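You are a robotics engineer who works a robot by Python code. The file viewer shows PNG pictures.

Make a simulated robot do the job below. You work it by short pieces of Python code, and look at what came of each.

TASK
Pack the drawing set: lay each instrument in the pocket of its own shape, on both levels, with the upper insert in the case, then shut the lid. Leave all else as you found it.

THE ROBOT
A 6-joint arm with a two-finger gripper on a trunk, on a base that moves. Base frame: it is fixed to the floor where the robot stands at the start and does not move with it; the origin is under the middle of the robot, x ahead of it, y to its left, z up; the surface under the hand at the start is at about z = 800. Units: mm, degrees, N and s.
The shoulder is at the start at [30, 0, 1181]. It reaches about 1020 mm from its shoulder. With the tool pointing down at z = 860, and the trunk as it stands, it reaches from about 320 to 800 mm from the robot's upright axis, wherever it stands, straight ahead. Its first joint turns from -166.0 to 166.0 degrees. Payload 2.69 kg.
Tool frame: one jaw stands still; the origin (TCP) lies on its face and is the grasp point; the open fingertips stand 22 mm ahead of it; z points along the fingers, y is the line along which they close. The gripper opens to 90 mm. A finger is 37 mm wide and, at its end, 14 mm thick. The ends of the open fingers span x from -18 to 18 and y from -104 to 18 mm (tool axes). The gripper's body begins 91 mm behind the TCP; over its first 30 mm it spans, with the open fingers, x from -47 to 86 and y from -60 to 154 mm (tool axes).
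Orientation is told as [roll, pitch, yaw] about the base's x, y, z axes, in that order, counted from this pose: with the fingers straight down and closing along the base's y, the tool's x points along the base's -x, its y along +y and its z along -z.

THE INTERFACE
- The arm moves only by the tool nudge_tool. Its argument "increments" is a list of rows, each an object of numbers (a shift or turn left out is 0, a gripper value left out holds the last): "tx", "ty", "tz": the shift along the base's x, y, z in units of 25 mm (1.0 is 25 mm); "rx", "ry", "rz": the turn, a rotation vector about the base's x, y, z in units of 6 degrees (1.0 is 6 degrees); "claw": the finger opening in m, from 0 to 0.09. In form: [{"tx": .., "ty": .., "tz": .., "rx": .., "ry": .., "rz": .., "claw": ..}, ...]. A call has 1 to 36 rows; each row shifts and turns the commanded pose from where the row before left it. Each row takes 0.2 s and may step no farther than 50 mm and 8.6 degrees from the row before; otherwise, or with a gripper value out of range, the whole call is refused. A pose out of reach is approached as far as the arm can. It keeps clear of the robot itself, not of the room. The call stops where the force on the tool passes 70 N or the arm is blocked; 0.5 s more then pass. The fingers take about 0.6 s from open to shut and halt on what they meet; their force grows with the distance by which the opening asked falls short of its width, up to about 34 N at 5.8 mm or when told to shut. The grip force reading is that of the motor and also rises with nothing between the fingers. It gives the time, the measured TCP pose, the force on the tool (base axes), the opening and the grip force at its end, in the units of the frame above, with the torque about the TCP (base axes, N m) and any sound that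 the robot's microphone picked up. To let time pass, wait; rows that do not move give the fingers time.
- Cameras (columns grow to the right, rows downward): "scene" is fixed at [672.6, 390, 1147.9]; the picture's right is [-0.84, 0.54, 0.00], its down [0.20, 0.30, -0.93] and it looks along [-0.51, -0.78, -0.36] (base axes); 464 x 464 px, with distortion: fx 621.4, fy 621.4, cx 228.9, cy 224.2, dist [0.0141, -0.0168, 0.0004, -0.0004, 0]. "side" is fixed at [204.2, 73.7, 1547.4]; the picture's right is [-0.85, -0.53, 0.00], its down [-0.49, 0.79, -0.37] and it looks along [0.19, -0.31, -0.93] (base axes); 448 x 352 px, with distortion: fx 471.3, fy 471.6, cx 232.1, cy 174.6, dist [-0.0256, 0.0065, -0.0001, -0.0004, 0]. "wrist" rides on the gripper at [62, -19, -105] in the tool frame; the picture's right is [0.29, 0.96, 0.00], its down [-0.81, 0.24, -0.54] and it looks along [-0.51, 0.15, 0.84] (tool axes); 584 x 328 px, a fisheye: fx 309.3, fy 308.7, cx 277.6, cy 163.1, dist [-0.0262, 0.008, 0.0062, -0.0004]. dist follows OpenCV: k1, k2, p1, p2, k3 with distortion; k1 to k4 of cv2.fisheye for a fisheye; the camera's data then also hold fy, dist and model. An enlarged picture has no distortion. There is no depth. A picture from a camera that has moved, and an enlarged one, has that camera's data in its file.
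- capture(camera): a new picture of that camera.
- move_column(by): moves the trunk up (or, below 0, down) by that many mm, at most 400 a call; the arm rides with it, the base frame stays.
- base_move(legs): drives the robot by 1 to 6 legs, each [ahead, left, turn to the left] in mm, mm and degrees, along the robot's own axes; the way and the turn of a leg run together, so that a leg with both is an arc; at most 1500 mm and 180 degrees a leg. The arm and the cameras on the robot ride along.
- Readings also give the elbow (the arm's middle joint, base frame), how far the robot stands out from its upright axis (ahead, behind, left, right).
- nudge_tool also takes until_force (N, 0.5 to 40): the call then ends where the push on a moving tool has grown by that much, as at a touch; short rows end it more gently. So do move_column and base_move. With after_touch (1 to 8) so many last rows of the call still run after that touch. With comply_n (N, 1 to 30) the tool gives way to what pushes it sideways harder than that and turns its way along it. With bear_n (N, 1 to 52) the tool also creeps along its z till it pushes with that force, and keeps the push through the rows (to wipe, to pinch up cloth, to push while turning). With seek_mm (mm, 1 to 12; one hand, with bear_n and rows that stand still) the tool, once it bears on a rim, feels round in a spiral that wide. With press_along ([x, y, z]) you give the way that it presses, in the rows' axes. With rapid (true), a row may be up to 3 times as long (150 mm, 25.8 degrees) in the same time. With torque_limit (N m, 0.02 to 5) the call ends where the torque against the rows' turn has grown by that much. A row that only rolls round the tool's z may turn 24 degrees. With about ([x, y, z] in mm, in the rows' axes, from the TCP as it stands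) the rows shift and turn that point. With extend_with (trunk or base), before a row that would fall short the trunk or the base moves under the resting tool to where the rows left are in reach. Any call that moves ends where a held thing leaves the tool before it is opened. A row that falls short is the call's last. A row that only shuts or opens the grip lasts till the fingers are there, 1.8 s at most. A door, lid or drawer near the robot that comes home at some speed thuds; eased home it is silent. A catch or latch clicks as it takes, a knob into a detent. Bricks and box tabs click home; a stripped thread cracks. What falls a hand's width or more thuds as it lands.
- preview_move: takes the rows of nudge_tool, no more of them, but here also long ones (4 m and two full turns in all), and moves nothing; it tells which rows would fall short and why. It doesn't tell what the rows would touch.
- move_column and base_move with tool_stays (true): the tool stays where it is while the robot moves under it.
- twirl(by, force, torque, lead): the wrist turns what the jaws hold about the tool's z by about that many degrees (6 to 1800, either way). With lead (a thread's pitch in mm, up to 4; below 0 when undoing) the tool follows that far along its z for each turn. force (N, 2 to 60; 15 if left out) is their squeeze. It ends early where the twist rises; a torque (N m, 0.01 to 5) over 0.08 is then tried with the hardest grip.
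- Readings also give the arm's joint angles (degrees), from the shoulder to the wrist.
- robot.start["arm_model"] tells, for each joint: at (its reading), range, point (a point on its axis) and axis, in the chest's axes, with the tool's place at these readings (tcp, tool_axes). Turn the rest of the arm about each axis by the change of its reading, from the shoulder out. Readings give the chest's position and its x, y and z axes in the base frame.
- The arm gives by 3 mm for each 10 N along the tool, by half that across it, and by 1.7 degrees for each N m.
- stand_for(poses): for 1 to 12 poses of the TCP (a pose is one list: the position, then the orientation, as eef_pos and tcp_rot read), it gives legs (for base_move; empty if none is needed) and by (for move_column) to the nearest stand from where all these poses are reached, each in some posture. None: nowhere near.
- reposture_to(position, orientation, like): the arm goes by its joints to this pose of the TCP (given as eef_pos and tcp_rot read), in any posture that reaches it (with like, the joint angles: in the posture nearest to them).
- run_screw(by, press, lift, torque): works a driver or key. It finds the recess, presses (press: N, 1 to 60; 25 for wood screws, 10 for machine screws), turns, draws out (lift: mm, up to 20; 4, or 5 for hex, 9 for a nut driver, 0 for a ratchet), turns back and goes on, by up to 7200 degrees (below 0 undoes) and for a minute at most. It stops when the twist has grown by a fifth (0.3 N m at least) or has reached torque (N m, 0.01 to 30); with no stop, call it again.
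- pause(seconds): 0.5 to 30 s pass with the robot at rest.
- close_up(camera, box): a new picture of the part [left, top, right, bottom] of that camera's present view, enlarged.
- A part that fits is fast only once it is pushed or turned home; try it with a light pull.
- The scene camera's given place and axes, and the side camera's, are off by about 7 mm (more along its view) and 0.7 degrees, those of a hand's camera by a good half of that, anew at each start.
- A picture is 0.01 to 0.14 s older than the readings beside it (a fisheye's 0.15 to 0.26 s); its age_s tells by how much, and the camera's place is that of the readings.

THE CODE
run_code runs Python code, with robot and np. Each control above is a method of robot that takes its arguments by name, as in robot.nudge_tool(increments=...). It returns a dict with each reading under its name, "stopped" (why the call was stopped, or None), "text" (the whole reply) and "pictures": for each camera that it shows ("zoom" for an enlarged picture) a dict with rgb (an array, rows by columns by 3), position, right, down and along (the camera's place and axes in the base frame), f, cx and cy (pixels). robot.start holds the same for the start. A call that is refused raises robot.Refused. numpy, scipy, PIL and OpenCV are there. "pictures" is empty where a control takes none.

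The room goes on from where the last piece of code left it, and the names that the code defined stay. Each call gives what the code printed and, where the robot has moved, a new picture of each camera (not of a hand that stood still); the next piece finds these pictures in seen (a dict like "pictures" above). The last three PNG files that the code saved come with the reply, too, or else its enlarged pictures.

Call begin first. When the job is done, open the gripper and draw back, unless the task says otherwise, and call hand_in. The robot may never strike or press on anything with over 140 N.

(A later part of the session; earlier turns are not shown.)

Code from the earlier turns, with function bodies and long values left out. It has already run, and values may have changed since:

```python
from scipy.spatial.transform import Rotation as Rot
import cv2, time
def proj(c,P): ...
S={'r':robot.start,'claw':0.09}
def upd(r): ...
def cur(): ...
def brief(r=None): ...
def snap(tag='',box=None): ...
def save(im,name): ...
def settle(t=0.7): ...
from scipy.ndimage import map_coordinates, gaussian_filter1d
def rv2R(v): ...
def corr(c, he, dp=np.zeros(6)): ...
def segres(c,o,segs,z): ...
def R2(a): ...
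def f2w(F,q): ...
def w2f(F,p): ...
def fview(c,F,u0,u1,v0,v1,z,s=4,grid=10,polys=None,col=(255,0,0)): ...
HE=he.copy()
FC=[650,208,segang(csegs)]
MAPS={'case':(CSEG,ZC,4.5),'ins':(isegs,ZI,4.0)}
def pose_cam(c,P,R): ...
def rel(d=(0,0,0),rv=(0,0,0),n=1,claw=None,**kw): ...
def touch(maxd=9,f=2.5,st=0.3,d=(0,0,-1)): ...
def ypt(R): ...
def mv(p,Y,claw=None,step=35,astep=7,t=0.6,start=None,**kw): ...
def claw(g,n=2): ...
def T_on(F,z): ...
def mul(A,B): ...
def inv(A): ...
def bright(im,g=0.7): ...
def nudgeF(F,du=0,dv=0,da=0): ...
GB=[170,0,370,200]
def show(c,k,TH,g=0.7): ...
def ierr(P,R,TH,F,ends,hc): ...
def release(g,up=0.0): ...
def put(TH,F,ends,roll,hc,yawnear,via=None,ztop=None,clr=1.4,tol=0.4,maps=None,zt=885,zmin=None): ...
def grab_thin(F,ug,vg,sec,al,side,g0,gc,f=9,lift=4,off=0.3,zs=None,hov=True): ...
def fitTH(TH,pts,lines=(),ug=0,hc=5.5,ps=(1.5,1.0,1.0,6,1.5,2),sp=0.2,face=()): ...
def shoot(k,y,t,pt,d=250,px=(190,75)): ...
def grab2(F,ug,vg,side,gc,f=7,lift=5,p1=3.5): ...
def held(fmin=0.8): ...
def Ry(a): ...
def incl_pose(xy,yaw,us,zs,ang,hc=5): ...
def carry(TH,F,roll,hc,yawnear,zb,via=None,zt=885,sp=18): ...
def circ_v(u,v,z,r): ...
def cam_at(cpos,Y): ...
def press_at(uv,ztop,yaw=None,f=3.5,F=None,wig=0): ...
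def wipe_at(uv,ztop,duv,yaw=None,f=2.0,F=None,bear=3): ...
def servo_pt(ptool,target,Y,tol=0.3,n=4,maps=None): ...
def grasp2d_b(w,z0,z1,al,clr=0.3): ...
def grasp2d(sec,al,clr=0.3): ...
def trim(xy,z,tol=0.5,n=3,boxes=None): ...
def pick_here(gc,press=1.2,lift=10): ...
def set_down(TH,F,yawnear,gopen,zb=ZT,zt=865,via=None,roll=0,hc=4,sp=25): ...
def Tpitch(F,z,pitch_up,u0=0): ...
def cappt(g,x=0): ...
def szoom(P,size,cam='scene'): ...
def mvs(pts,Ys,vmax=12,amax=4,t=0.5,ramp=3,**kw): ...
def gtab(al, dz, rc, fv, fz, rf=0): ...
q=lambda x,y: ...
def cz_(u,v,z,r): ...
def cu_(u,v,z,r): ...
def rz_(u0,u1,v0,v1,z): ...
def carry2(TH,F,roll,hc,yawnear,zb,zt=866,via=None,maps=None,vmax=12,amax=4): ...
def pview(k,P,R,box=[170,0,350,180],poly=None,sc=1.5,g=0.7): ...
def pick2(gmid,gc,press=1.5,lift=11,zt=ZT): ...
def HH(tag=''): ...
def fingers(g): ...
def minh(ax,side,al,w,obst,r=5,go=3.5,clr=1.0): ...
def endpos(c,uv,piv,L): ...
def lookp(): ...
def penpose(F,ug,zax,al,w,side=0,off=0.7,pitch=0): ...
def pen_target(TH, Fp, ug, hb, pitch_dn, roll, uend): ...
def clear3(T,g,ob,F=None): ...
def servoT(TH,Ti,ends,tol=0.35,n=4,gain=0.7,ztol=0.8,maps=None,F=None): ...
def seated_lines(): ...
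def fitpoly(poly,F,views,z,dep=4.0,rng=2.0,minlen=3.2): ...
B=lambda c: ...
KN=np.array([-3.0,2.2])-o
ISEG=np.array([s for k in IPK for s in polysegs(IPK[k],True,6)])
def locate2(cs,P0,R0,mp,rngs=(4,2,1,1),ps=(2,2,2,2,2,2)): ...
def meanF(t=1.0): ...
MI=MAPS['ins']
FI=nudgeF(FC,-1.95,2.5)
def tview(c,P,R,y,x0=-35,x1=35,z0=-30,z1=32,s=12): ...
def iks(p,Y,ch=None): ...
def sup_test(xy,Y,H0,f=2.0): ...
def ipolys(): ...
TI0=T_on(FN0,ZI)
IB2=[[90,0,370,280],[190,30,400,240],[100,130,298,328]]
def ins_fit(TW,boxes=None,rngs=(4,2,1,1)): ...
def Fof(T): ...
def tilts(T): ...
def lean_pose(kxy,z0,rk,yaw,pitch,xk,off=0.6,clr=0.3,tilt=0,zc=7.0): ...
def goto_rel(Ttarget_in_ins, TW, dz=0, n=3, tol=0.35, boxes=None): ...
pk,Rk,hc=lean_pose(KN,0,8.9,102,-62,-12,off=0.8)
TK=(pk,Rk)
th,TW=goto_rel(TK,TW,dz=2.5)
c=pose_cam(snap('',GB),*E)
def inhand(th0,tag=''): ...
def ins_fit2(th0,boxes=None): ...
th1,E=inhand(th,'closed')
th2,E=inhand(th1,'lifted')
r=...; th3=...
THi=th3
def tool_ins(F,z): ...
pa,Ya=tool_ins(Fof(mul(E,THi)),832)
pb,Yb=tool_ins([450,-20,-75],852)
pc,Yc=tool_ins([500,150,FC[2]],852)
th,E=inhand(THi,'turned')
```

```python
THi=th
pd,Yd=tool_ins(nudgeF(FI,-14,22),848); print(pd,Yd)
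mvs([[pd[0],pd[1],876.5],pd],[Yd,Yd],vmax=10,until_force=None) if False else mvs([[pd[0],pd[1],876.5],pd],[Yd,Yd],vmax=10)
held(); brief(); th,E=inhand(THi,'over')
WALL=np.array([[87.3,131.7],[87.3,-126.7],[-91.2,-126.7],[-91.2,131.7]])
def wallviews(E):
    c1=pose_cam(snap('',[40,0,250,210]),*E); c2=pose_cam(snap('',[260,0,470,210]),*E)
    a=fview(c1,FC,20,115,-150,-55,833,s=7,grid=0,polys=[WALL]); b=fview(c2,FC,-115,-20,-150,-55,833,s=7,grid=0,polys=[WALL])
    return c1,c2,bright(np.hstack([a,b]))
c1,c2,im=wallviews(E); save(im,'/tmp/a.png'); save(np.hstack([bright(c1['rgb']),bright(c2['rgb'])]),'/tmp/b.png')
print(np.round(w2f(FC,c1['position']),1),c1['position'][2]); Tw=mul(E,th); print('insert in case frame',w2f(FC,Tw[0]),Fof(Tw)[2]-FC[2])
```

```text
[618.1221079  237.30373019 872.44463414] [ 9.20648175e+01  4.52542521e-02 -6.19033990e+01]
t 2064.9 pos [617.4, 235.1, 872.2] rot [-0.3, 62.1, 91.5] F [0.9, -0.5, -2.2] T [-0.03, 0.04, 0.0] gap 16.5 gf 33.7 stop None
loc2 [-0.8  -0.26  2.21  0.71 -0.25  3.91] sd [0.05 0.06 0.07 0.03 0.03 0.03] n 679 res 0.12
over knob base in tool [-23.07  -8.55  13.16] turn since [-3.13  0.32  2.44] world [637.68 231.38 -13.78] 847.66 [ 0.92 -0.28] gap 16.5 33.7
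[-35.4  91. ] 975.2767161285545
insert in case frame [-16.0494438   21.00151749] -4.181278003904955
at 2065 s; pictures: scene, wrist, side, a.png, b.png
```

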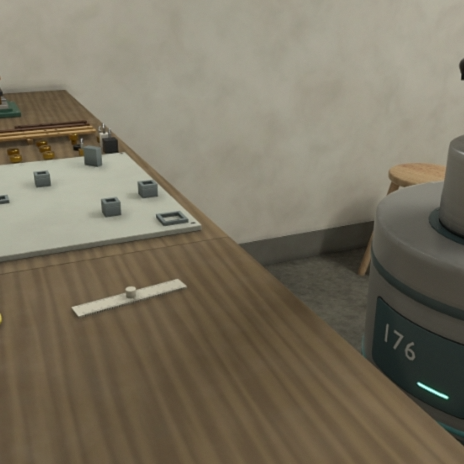

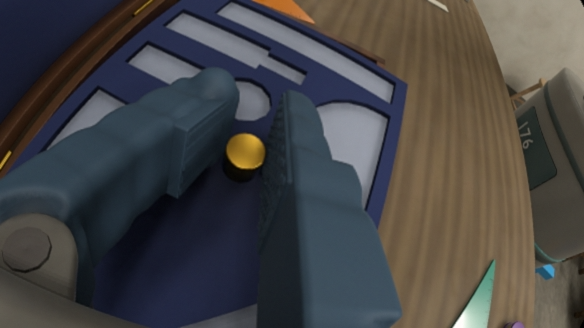

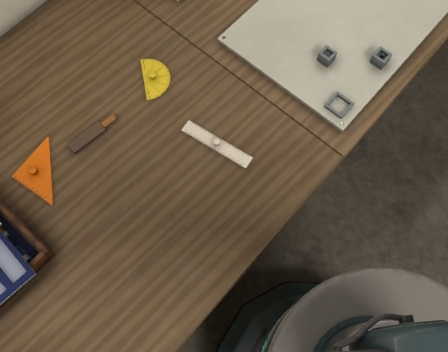

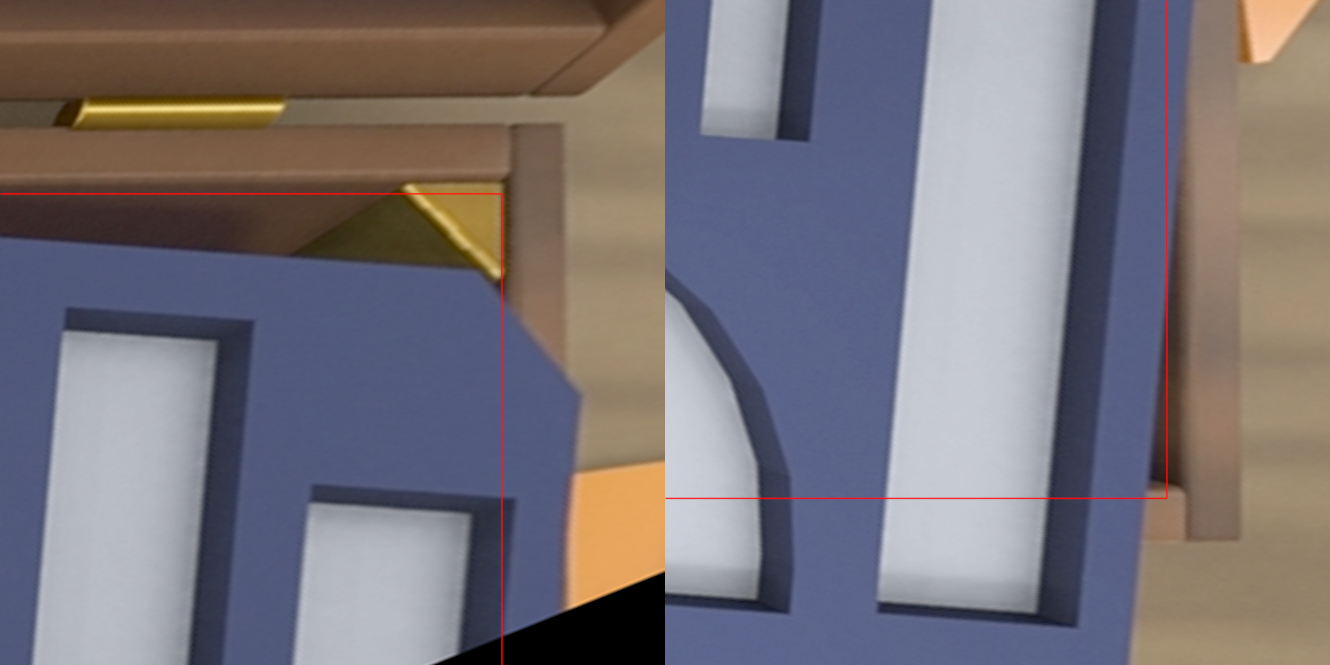

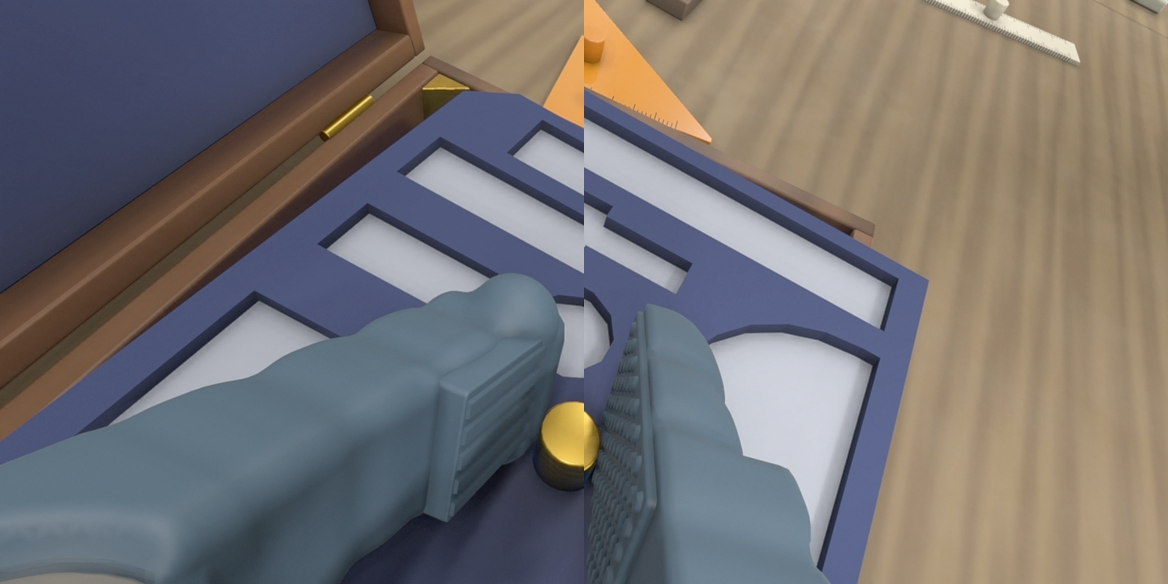

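```python
TC0=T_on(FI,833.0)   # case frame: centre of the opening, at the wall's top
HU,HV=89.25,129.2; WT=8.0
CSEG=[((HU+WT,-HV-WT),(-HU-WT,-HV-WT)),((-HU-WT,-HV-WT),(-HU-WT,HV+WT)),((HU+WT,HV+WT),(HU+WT,-HV-WT))]  # outer edges; inside is on the right
def wall_obs(c,rng,segs=CSEG,z=833.0):
    rgb=c['rgb'].astype(np.float32); H,W=rgb.shape[:2]; obs=[]
    for k,(p,q) in enumerate(segs):
        p=f2w(FI,p); q=f2w(FI,q); L=np.linalg.norm(q-p); e=(q-p)/L; n=np.array([-e[1],e[0]])
        ss=np.arange(2,L-2,2.0); Q=p+ss[:,None]*e; ts=np.arange(-rng-1.5,rng+1.51,0.1)
        PP=Q[:,None,:]+ts[None,:,None]*n; uv=proj(c,np.concatenate([PP,np.full(PP.shape[:2]+(1,),z)],-1))
        ok=(uv[...,0].min(1)>2)&(uv[...,0].max(1)<W-3)&(uv[...,1].min(1)>2)&(uv[...,1].max(1)<H-3)
        col=cv2.remap(rgb,uv[...,0].astype(np.float32),uv[...,1].astype(np.float32),cv2.INTER_CUBIC)
        for i in np.where(ok)[0]:
            rg=col[i][:,1]/(col[i][:,0]+1); g=gaussian_filter1d(rg,3,order=1)
            j=13+int(np.argmax(g[13:-13]))
            if j<=13 or j>=len(g)-14: continue
            a=col[i][j-12:j-5].mean(0); b=col[i][j+5:j+12].mean(0)
            if not(0.55<a[1]/a[0]<0.76 and a[2]<a[1] and 0.77<b[1]/b[0]<0.95 and b[2]<b[1] and b[2]>0.5*b[1]): continue
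            gl=np.linalg.norm(gaussian_filter1d(col[i],2.5,order=1,axis=0),axis=1); j=j-4+int(np.argmax(gl[j-4:j+5]))
            obs.append((k,*proj(c,np.array([*(Q[i]+ts[j]*n),z]))))
    return np.array(obs).reshape(-1,3)
WB=[[40,0,250,210],[260,0,470,210],[0,40,160,200],[300,130,498,328]]
def wall_fit(x0=None,rngs=(3,1.5),boxes=None):
    cs=[snap('',b) for b in (boxes or WB)]; c0=corr(cs[0],HE); P0,R0_=c0['P'],c0['R']; x=np.zeros(6) if x0 is None else np.array(x0,float)
    sg=f2w(FI,np.array(CSEG,float)); PS=np.array([2,2,0.5,0.12,0.12,0.6])
    for rng in rngs:
        ob=[(c,wall_obs(pose_cam(c,P0+x[:3],rv2R(x[3:])@R0_),rng)) for c in cs]; ob=[o for o in ob if len(o[1])]
        def res(x): return np.concatenate([segres(pose_cam(c,P0+x[:3],rv2R(x[3:])@R0_),o,sg,833.0)/0.25 for c,o in ob])
        for it in range(10):
            r=res(x); w=1/np.sqrt(1+(r/max(0.8,8/(1+it*it)))**2)/2
            J=np.stack([(res(x+1e-3*np.eye(6)[j])-r)/1e-3 for j in range(6)],1)*w[:,None]
            Hh=J.T@J+np.diag(1/PS**2); x=x-np.linalg.solve(Hh,J.T@(r*w)+x/PS**2)
    print('wall',np.round(x,2),'sd',np.round(np.sqrt(np.diag(np.linalg.inv(Hh))),2),'n',np.bincount(np.concatenate([o[:,0] for c,o in ob]).astype(int),minlength=3),'res',round(float(np.median(abs(r)))*0.25,2))
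    return (P0+x[:3],rv2R(x[3:])@R0_),x
def ins_err(Et,th):
    T=mul(inv(TC0),mul(Et,th)); print('  insert vs opening: u,v,ang',np.round(Fof(T),2),'top over wall',round(T[0][2],2),'tilts',tilts(T)); return T
def move_ins(Et,th,tgt,step=2.0,f=3):
    Tt=mul(mul(TC0,T_on([tgt[0],tgt[1],0],tgt[2])),inv(th)); d=Tt[0]-Et[0]; rv=Rot.from_matrix(Tt[1]@Et[1].T).as_rotvec(degrees=True)
    r=rel(d,rv,n=int(max(np.linalg.norm(d)/step,np.linalg.norm(rv)/0.7))+1,until_force=f); S['stop']=r['stopped']; print('moved',np.round(d,2),np.round(rv,2),r['stopped']); settle(0.7); held()
THi=th
Ec=(E[0]+np.r_[R2(FC[2])@[-1.7,1.0],0],rv2R([0,0,-0.4])@E[1])
move_ins(Ec,THi,(0,12,11.5))
th,E=inhand(THi); Et,xw=wall_fit([-1.5,1.3,0,0,0,-0.4]); ins_err(Et,th)
c1,c2,im=wallviews(Et); save(im,'/tmp/a.png')
```

```text
moved [ 14.53 -11.71  -2.84] [0.46 0.84 4.58] None
loc2 [-0.01 -0.    0.    0.01 -0.    0.01] sd [0.05 0.06 0.07 0.03 0.03 0.03] n 679 res 0.12
 knob base in tool [-23.07  -8.55  13.15] turn since [-0.01  0.01  0.01] world [653.32 220.99  -9.27] 844.02 [-0.05  0.26] gap 16.5 33.4
wall [-0.93  2.21  0.44 -0.06 -0.01 -0.43] sd [0.27 0.27 0.28 0.1  0.06 0.08] n [ 30 111   8] res 0.01
  insert vs opening: u,v,ang [ 1.8  12.71 -0.1 ] top over wall 11.47 tilts [-0.03  0.2 ]
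at 2068 s; pictures: scene, wrist, side, a.png
```

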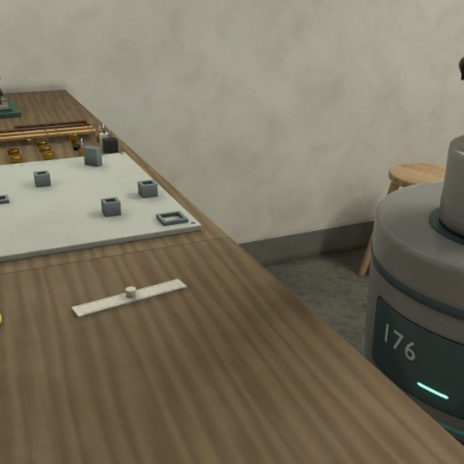

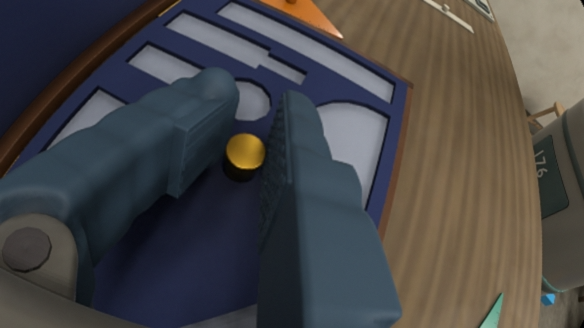

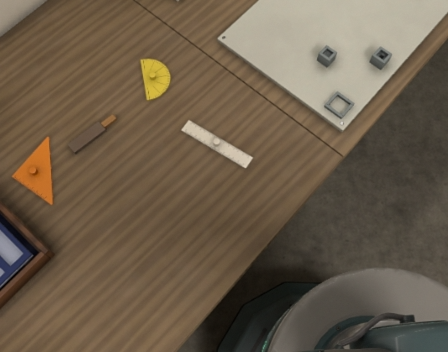

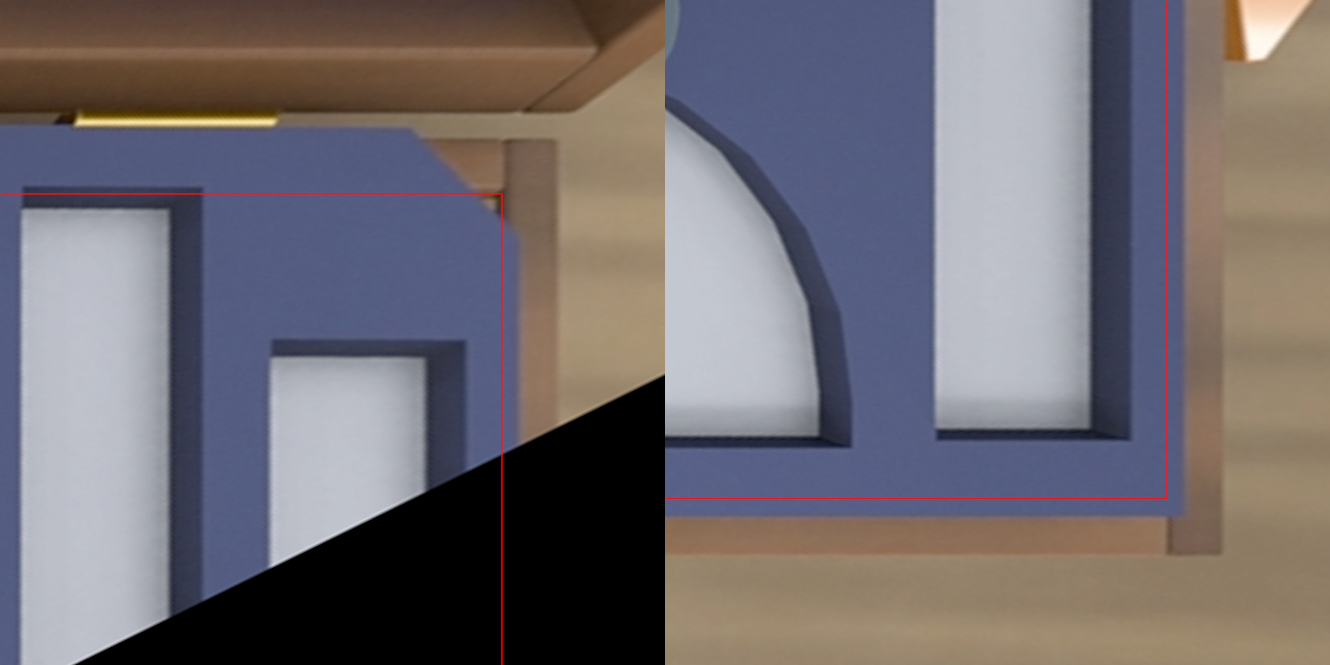

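```python
move_ins(Et,th,(0,4,9.8))
th,E=inhand(th); Et,xw=wall_fit(xw); T=ins_err(Et,th)
move_ins(Et,th,(0,0,9.3))
th,E=inhand(th); Et,xw=wall_fit(xw); T=ins_err(Et,th)
c1,c2,im=wallviews(Et); save(im,'/tmp/a.png')
```

```text
moved [-3.22 -8.23 -1.67] [-0.2   0.01  0.1 ] None
loc2 [-0.    0.01 -0.01 -0.    0.    0.01] sd [0.05 0.06 0.07 0.03 0.03 0.03] n 678 res 0.13
 knob base in tool [-23.07  -8.56  13.15] turn since [-0.01 -0.    0.  ] world [649.67 213.35  -9.22] 842.18 [-0.05  0.3 ] gap 16.5 33.5
wall [-1.12  1.8   1.04 -0.03 -0.01 -0.53] sd [0.18 0.31 0.09 0.06 0.09 0.05] n [  6 106 138] res 0.0
  insert vs opening: u,v,ang [-0.65  4.11 -0.15] top over wall 10.22 tilts [-0.04  0.27]
moved [-0.05 -4.08 -0.93] [-0.27  0.    0.15] None
loc2 [0.   0.01 0.   0.   0.06 0.07] sd [0.05 0.06 0.07 0.03 0.03 0.03] n 679 res 0.13
 knob base in tool [-23.08  -8.57  13.14] turn since [-0.05 -0.06  0.04] world [648.6  209.73  -8.8 ] 842.43 [0.22 0.01] gap 16.5 33.7
wall [-0.16  1.74  0.11  0.01  0.01 -0.58] sd [0.18 0.3  0.09 0.06 0.08 0.06] n [  6 105 105] res 0.01
  insert vs opening: u,v,ang [-0.16  0.47  0.22] top over wall 9.54 tilts [0.21 0.02]
at 2072 s; pictures: scene, wrist, side, a.png
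```

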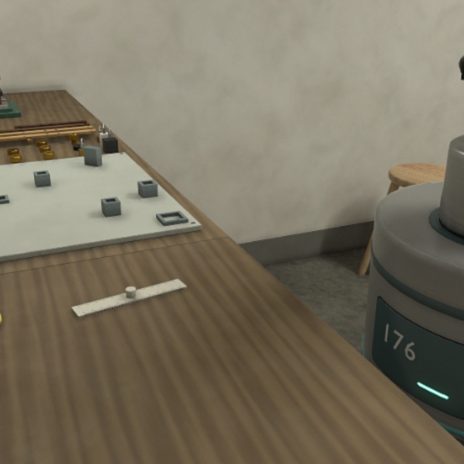

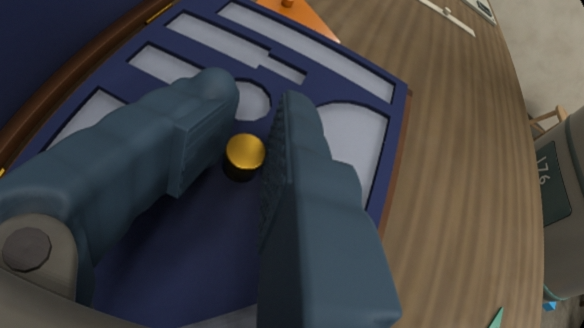

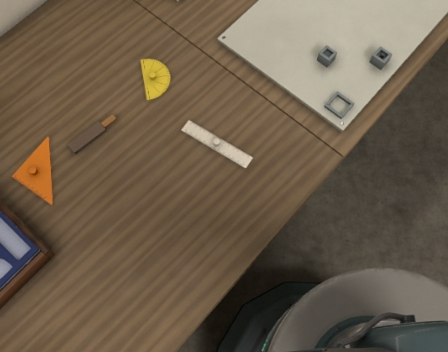

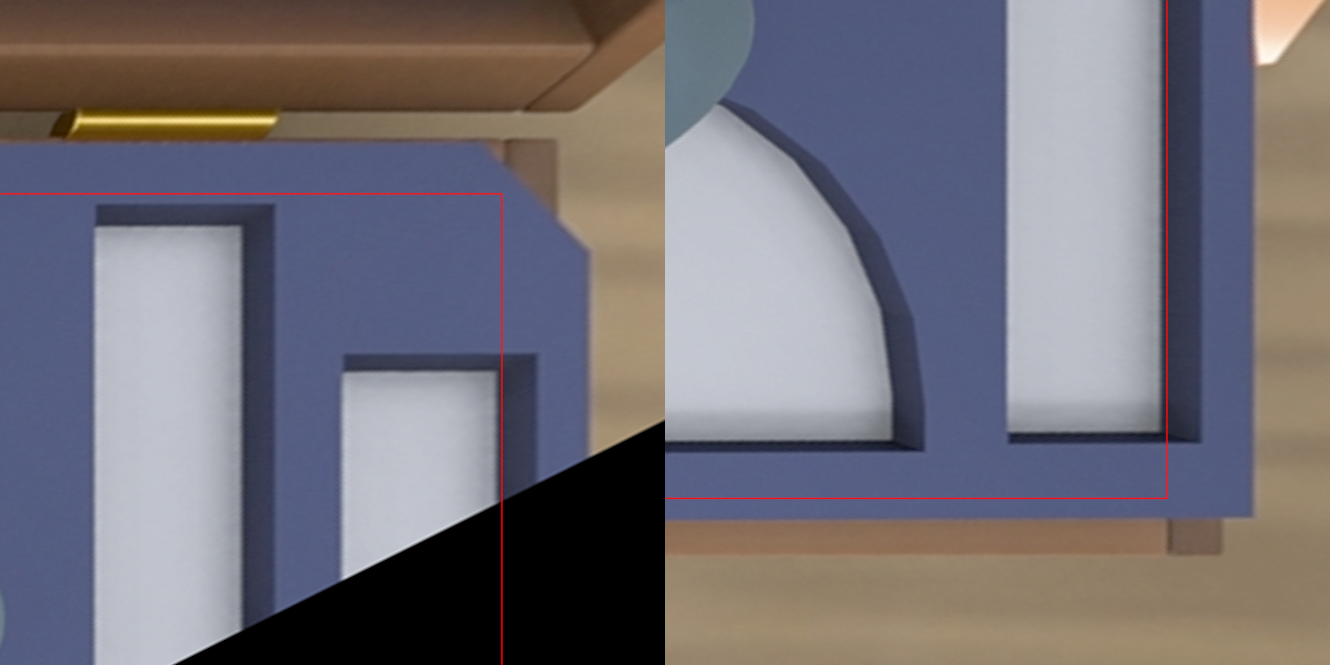

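```python
r=rel((0.05,-0.4,-5),(0,0,-0.15),n=12,until_force=2.5); S['stop']=r['stopped']; print(r['stopped']); settle(); print(meanF()); held()
th,E=inhand(th); Et,xw=wall_fit(xw); T=ins_err(Et,th)
c1,c2,im=wallviews(Et); save(im,'/tmp/a.png')
```

```text
None
('[0.32, 2.61, -1.19]', [0.01, 0.09, -0.03])
loc2 [-0.03 -0.   -0.   -0.   -0.04  0.1 ] sd [0.05 0.06 0.07 0.03 0.03 0.03] n 679 res 0.14
 knob base in tool [-23.07  -8.57  13.14] turn since [-0.1   0.04  0.04] world [648.   210.26  -9.17] 836.37 [ 0.03 -0.09] gap 16.5 33.4
wall [ 0.03  0.86  1.09 -0.01 -0.   -0.51] sd [0.15 0.21 0.07 0.05 0.06 0.05] n [ 29 106 130] res 0.0
  insert vs opening: u,v,ang [-0.49  0.06 -0.09] top over wall 4.46 tilts [ 0.04 -0.1 ]
at 2077 s; pictures: scene, wrist, side, a.png
```

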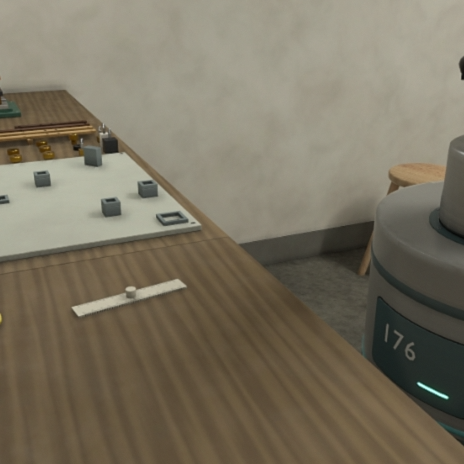

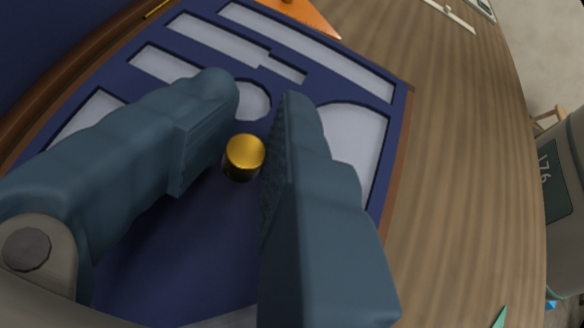

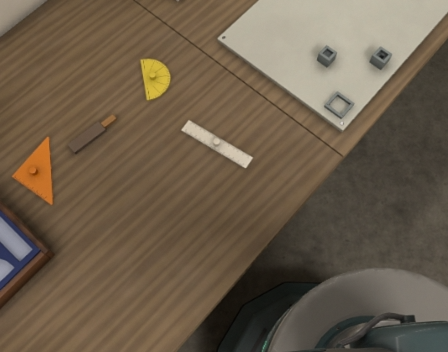

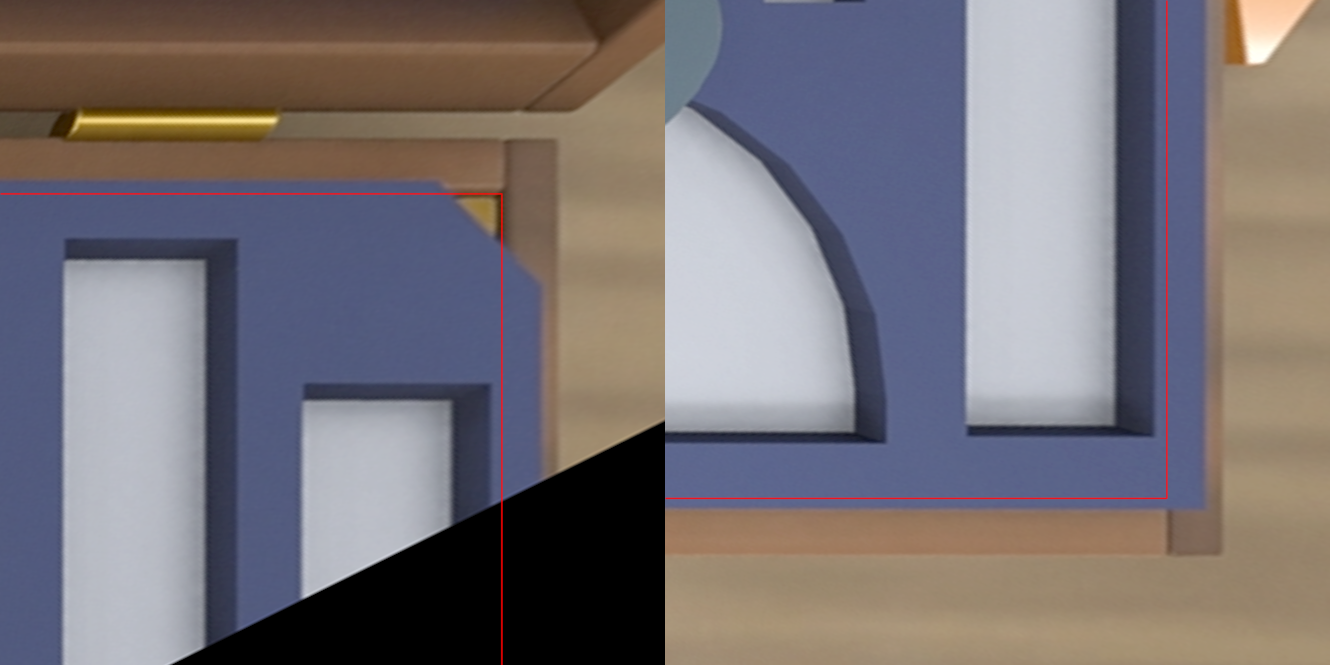

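```python
r=rel((0.3,0.8,0),n=2); settle(); print(meanF())
r=rel((0,0,-9),n=22,until_force=3); S['stop']=r['stopped']; print(r['stopped']); settle(); print(meanF()); held()
th,E=inhand(th); Et,xw=wall_fit(xw); T=ins_err(Et,th)
c1,c2,im=wallviews(Et); save(im,'/tmp/a.png')
```

```text
('[-0.14, 0.15, -1.41]', [-0.01, 0.04, -0.01])
stopped in row 16: the force on the tool changed by as much as was asked; the commanded pose now lies on the row's line, as far along as the tool got
('[-0.71, -0.25, 2.52]', [-0.04, 0.02, -0.01])
loc2 [ 0.01 -0.02 -0.   -0.01  0.1   0.05] sd [0.05 0.06 0.07 0.03 0.03 0.03] n 680 res 0.13
 knob base in tool [-23.08  -8.56  13.11] turn since [-0.04 -0.1   0.03] world [649.4  210.42  -9.14] 832.13 [ 0.06 -0.1 ] gap 16.5 34.2
wall [-0.73  1.62  0.2   0.01  0.03 -0.5 ] sd [0.14 0.21 0.06 0.05 0.05 0.05] n [ 31 109 131] res 0.01
  insert vs opening: u,v,ang [-0.03  1.09 -0.04] top over wall -0.68 tilts [ 0.03 -0.09]
at 2084 s; pictures: scene, wrist, side, a.png
```

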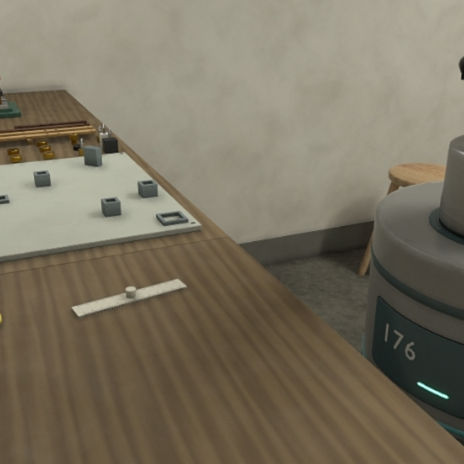

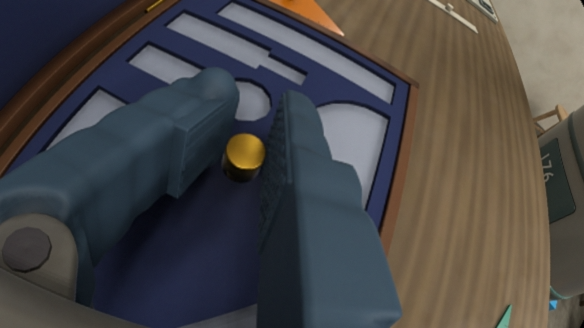

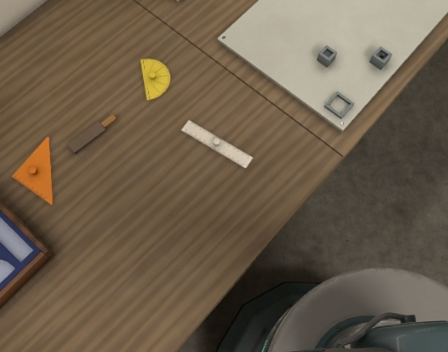

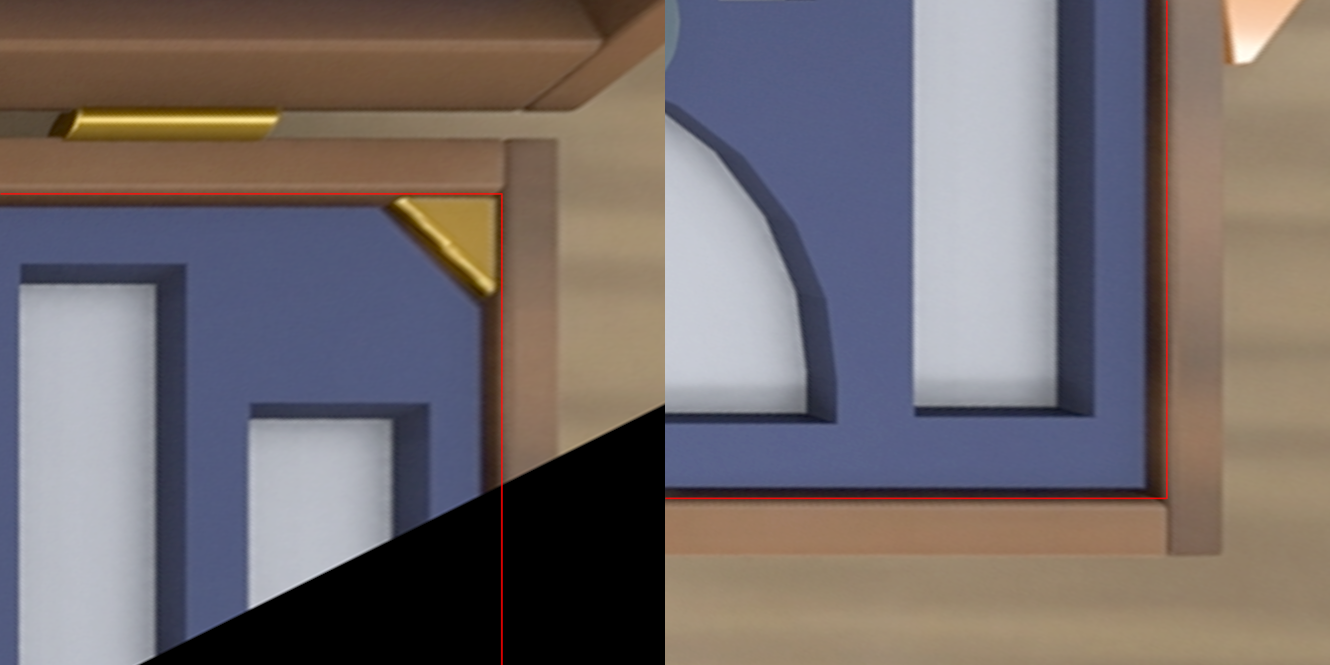

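```python
S['gheld']=None; S['stop']=None
release(22,0.5)
th,E,cs=ins_fit2(th); Et,xw=wall_fit(xw); T=ins_err(Et,th)
Rr=cur()[1]; rel(Rr@[0,1.0,0],n=1); rel((0,0,25),n=5); settle()
th,E,cs=ins_fit(mul(Et,th)); Et,xw=wall_fit(xw); T=ins_err(Et,th)
save(cv2.resize(bright(snap()['rgb']),None,fx=2,fy=2,interpolation=cv2.INTER_CUBIC),'/tmp/a.png')
```

```text
t 2085.7 pos [629.3, 211.9, 858.7] rot [1.6, 61.9, 98.2] F [0.0, 0.2, -0.2] T [0.02, -0.03, 0.02] gap 21.5 gf 0.0 stop None
loc2 [-0.19  0.36  0.49  0.05  0.06  0.05] sd [0.05 0.06 0.07 0.03 0.03 0.03] n 680 res 0.13
wall [-0.23  1.99  0.96  0.02  0.04 -0.6 ] sd [0.14 0.21 0.06 0.05 0.05 0.05] n [ 32 109 126] res 0.01
  insert vs opening: u,v,ang [ 0.81  1.54 -0.08] top over wall -0.69 tilts [ 0.04 -0.08]
loc2 [ 1.72  0.87  1.17 -0.02 -0.01 -0.47] sd [0.06 0.07 0.1  0.03 0.04 0.03] n 645 res 0.12
wall [-0.82  1.56  1.21 -0.01 -0.02 -0.45] sd [0.18 0.23 0.09 0.07 0.06 0.06] n [ 36 100  98] res 0.02
  insert vs opening: u,v,ang [ 0.78  1.31 -0.06] top over wall -0.65 tilts [ 0.05 -0.1 ]
at 2089 s; pictures: scene, wrist, side, a.png
```

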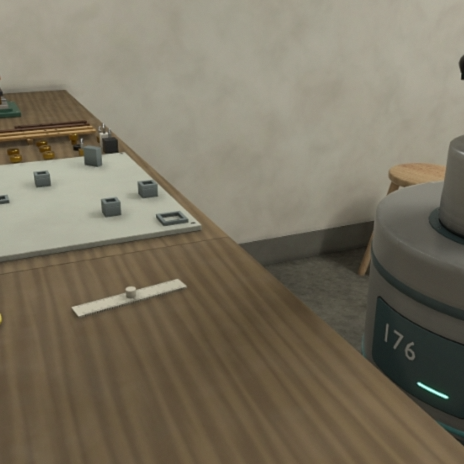

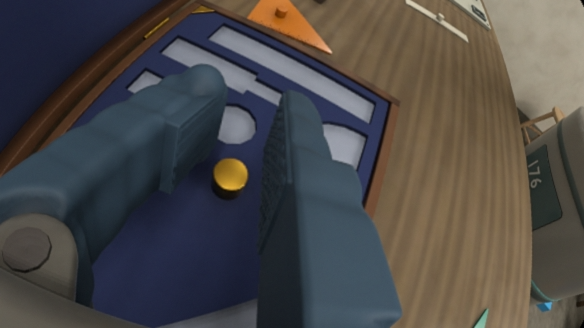

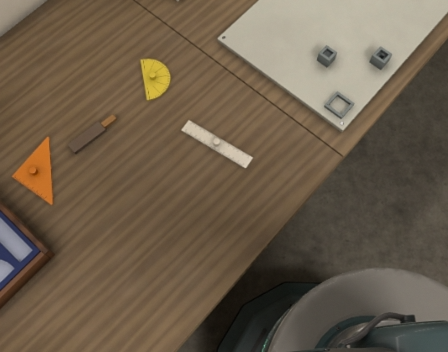

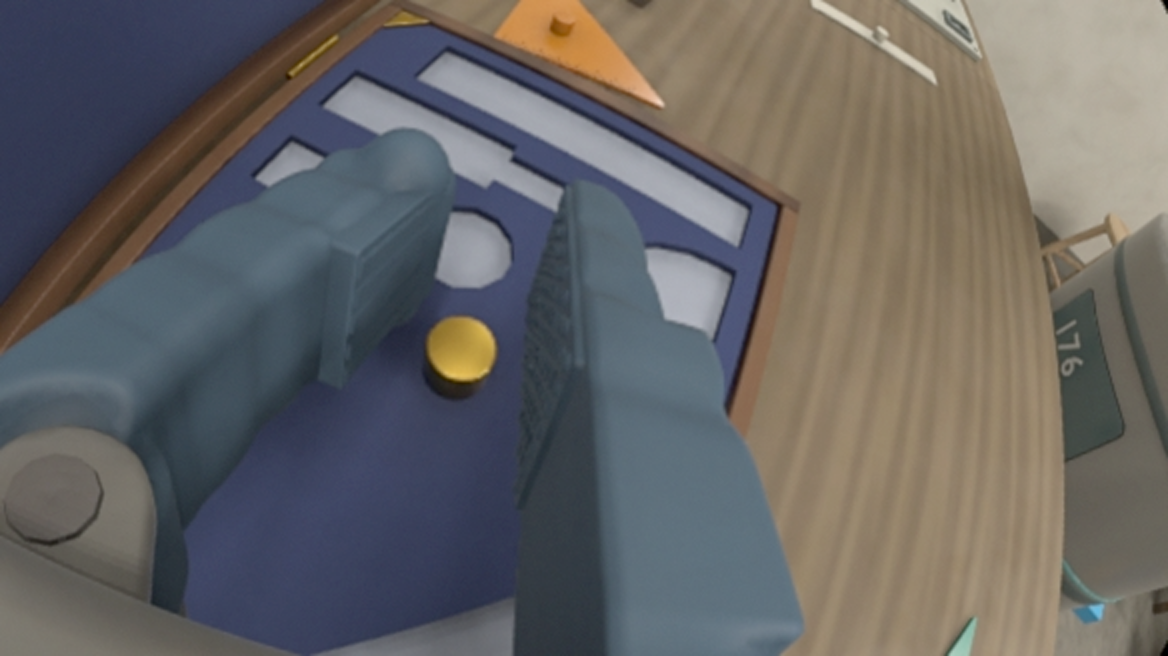

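```python
FIN=Fof(mul(E,th)); ZIN=832.0; print(FIN,mul(E,th)[0])
FIN=np.array([650.3,210.6,-9.2])
MAPS['ins']=(f2w(FIN,ISEG),ZIN,4.0); TIN=T_on(FIN,ZIN)
mv([600,200,940],[98,0,-62]); mv([560,150,980],[150,0,-25]); V1=corr(snap(),HE)
mv([560,20,960],[170-20,0,-10]); V2=corr(snap(),HE)
save(np.vstack([cv2.resize(bright(v['rgb']),None,fx=2,fy=2,interpolation=cv2.INTER_CUBIC) for v in (V1,V2)]),'/tmp/a.png')
```

```text
[650.29899808 210.57539284  -9.20953196] [650.29899808 210.57539284 831.13340219]
at 2097 s; pictures: scene, wrist, side, a.png
```

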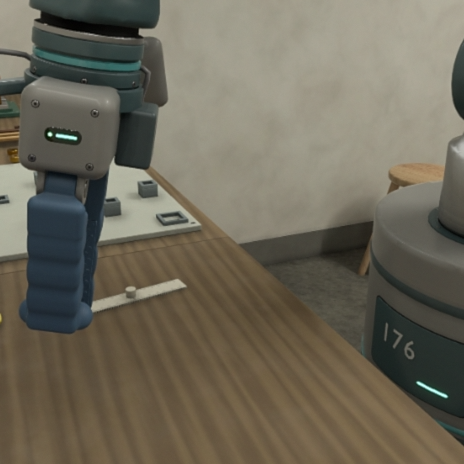

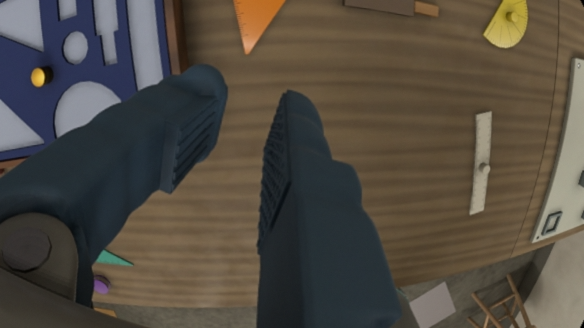

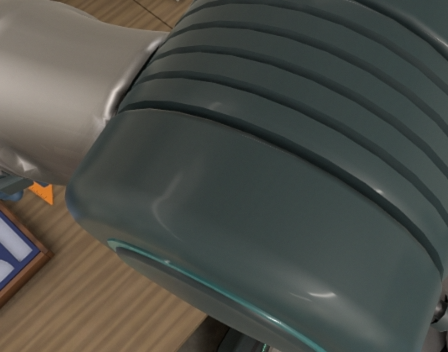

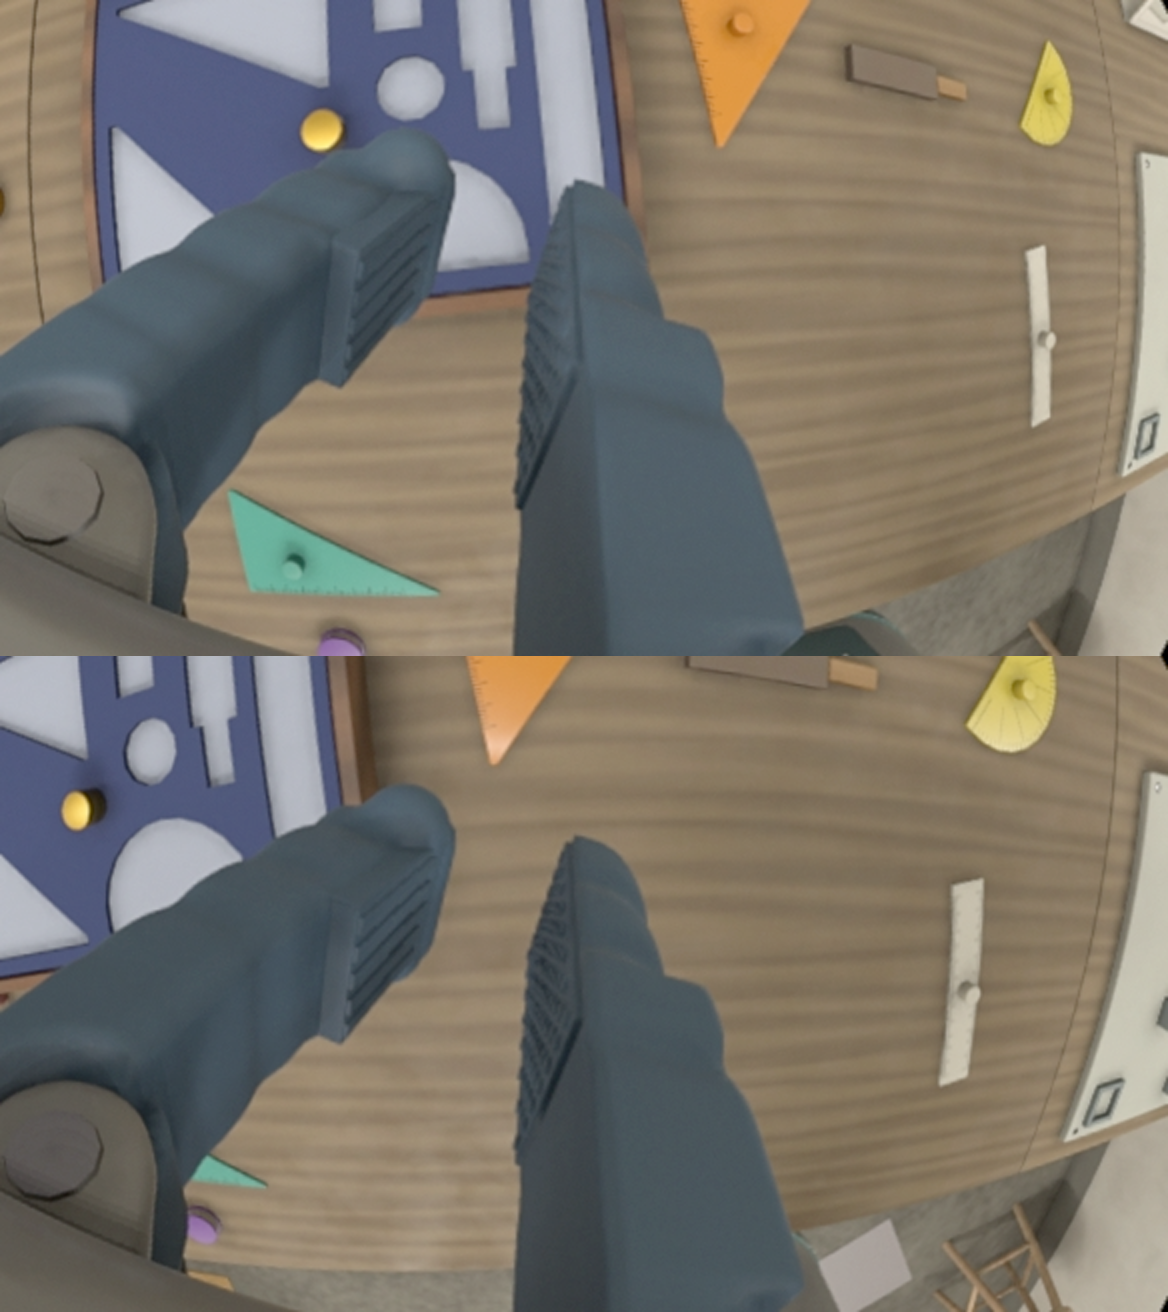

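```python
mv([730,-30,960],[150,0,-15]); V3=corr(snap(),HE); V3z=corr(snap('',[0,0,280,280]),HE)
mv([640,-40,960],[150,-15,-35]); V4=corr(snap(),HE); V4z=corr(snap('',[0,0,280,280]),HE)
save(np.vstack([cv2.resize(bright(v['rgb']),None,fx=2,fy=2,interpolation=cv2.INTER_CUBIC) for v in (V3,V4)]),'/tmp/a.png')
save(np.hstack([bright(V3z['rgb']),bright(V4z['rgb'])]),'/tmp/b.png')
```

```text
at 2101 s; pictures: scene, wrist, side, a.png, b.png
```

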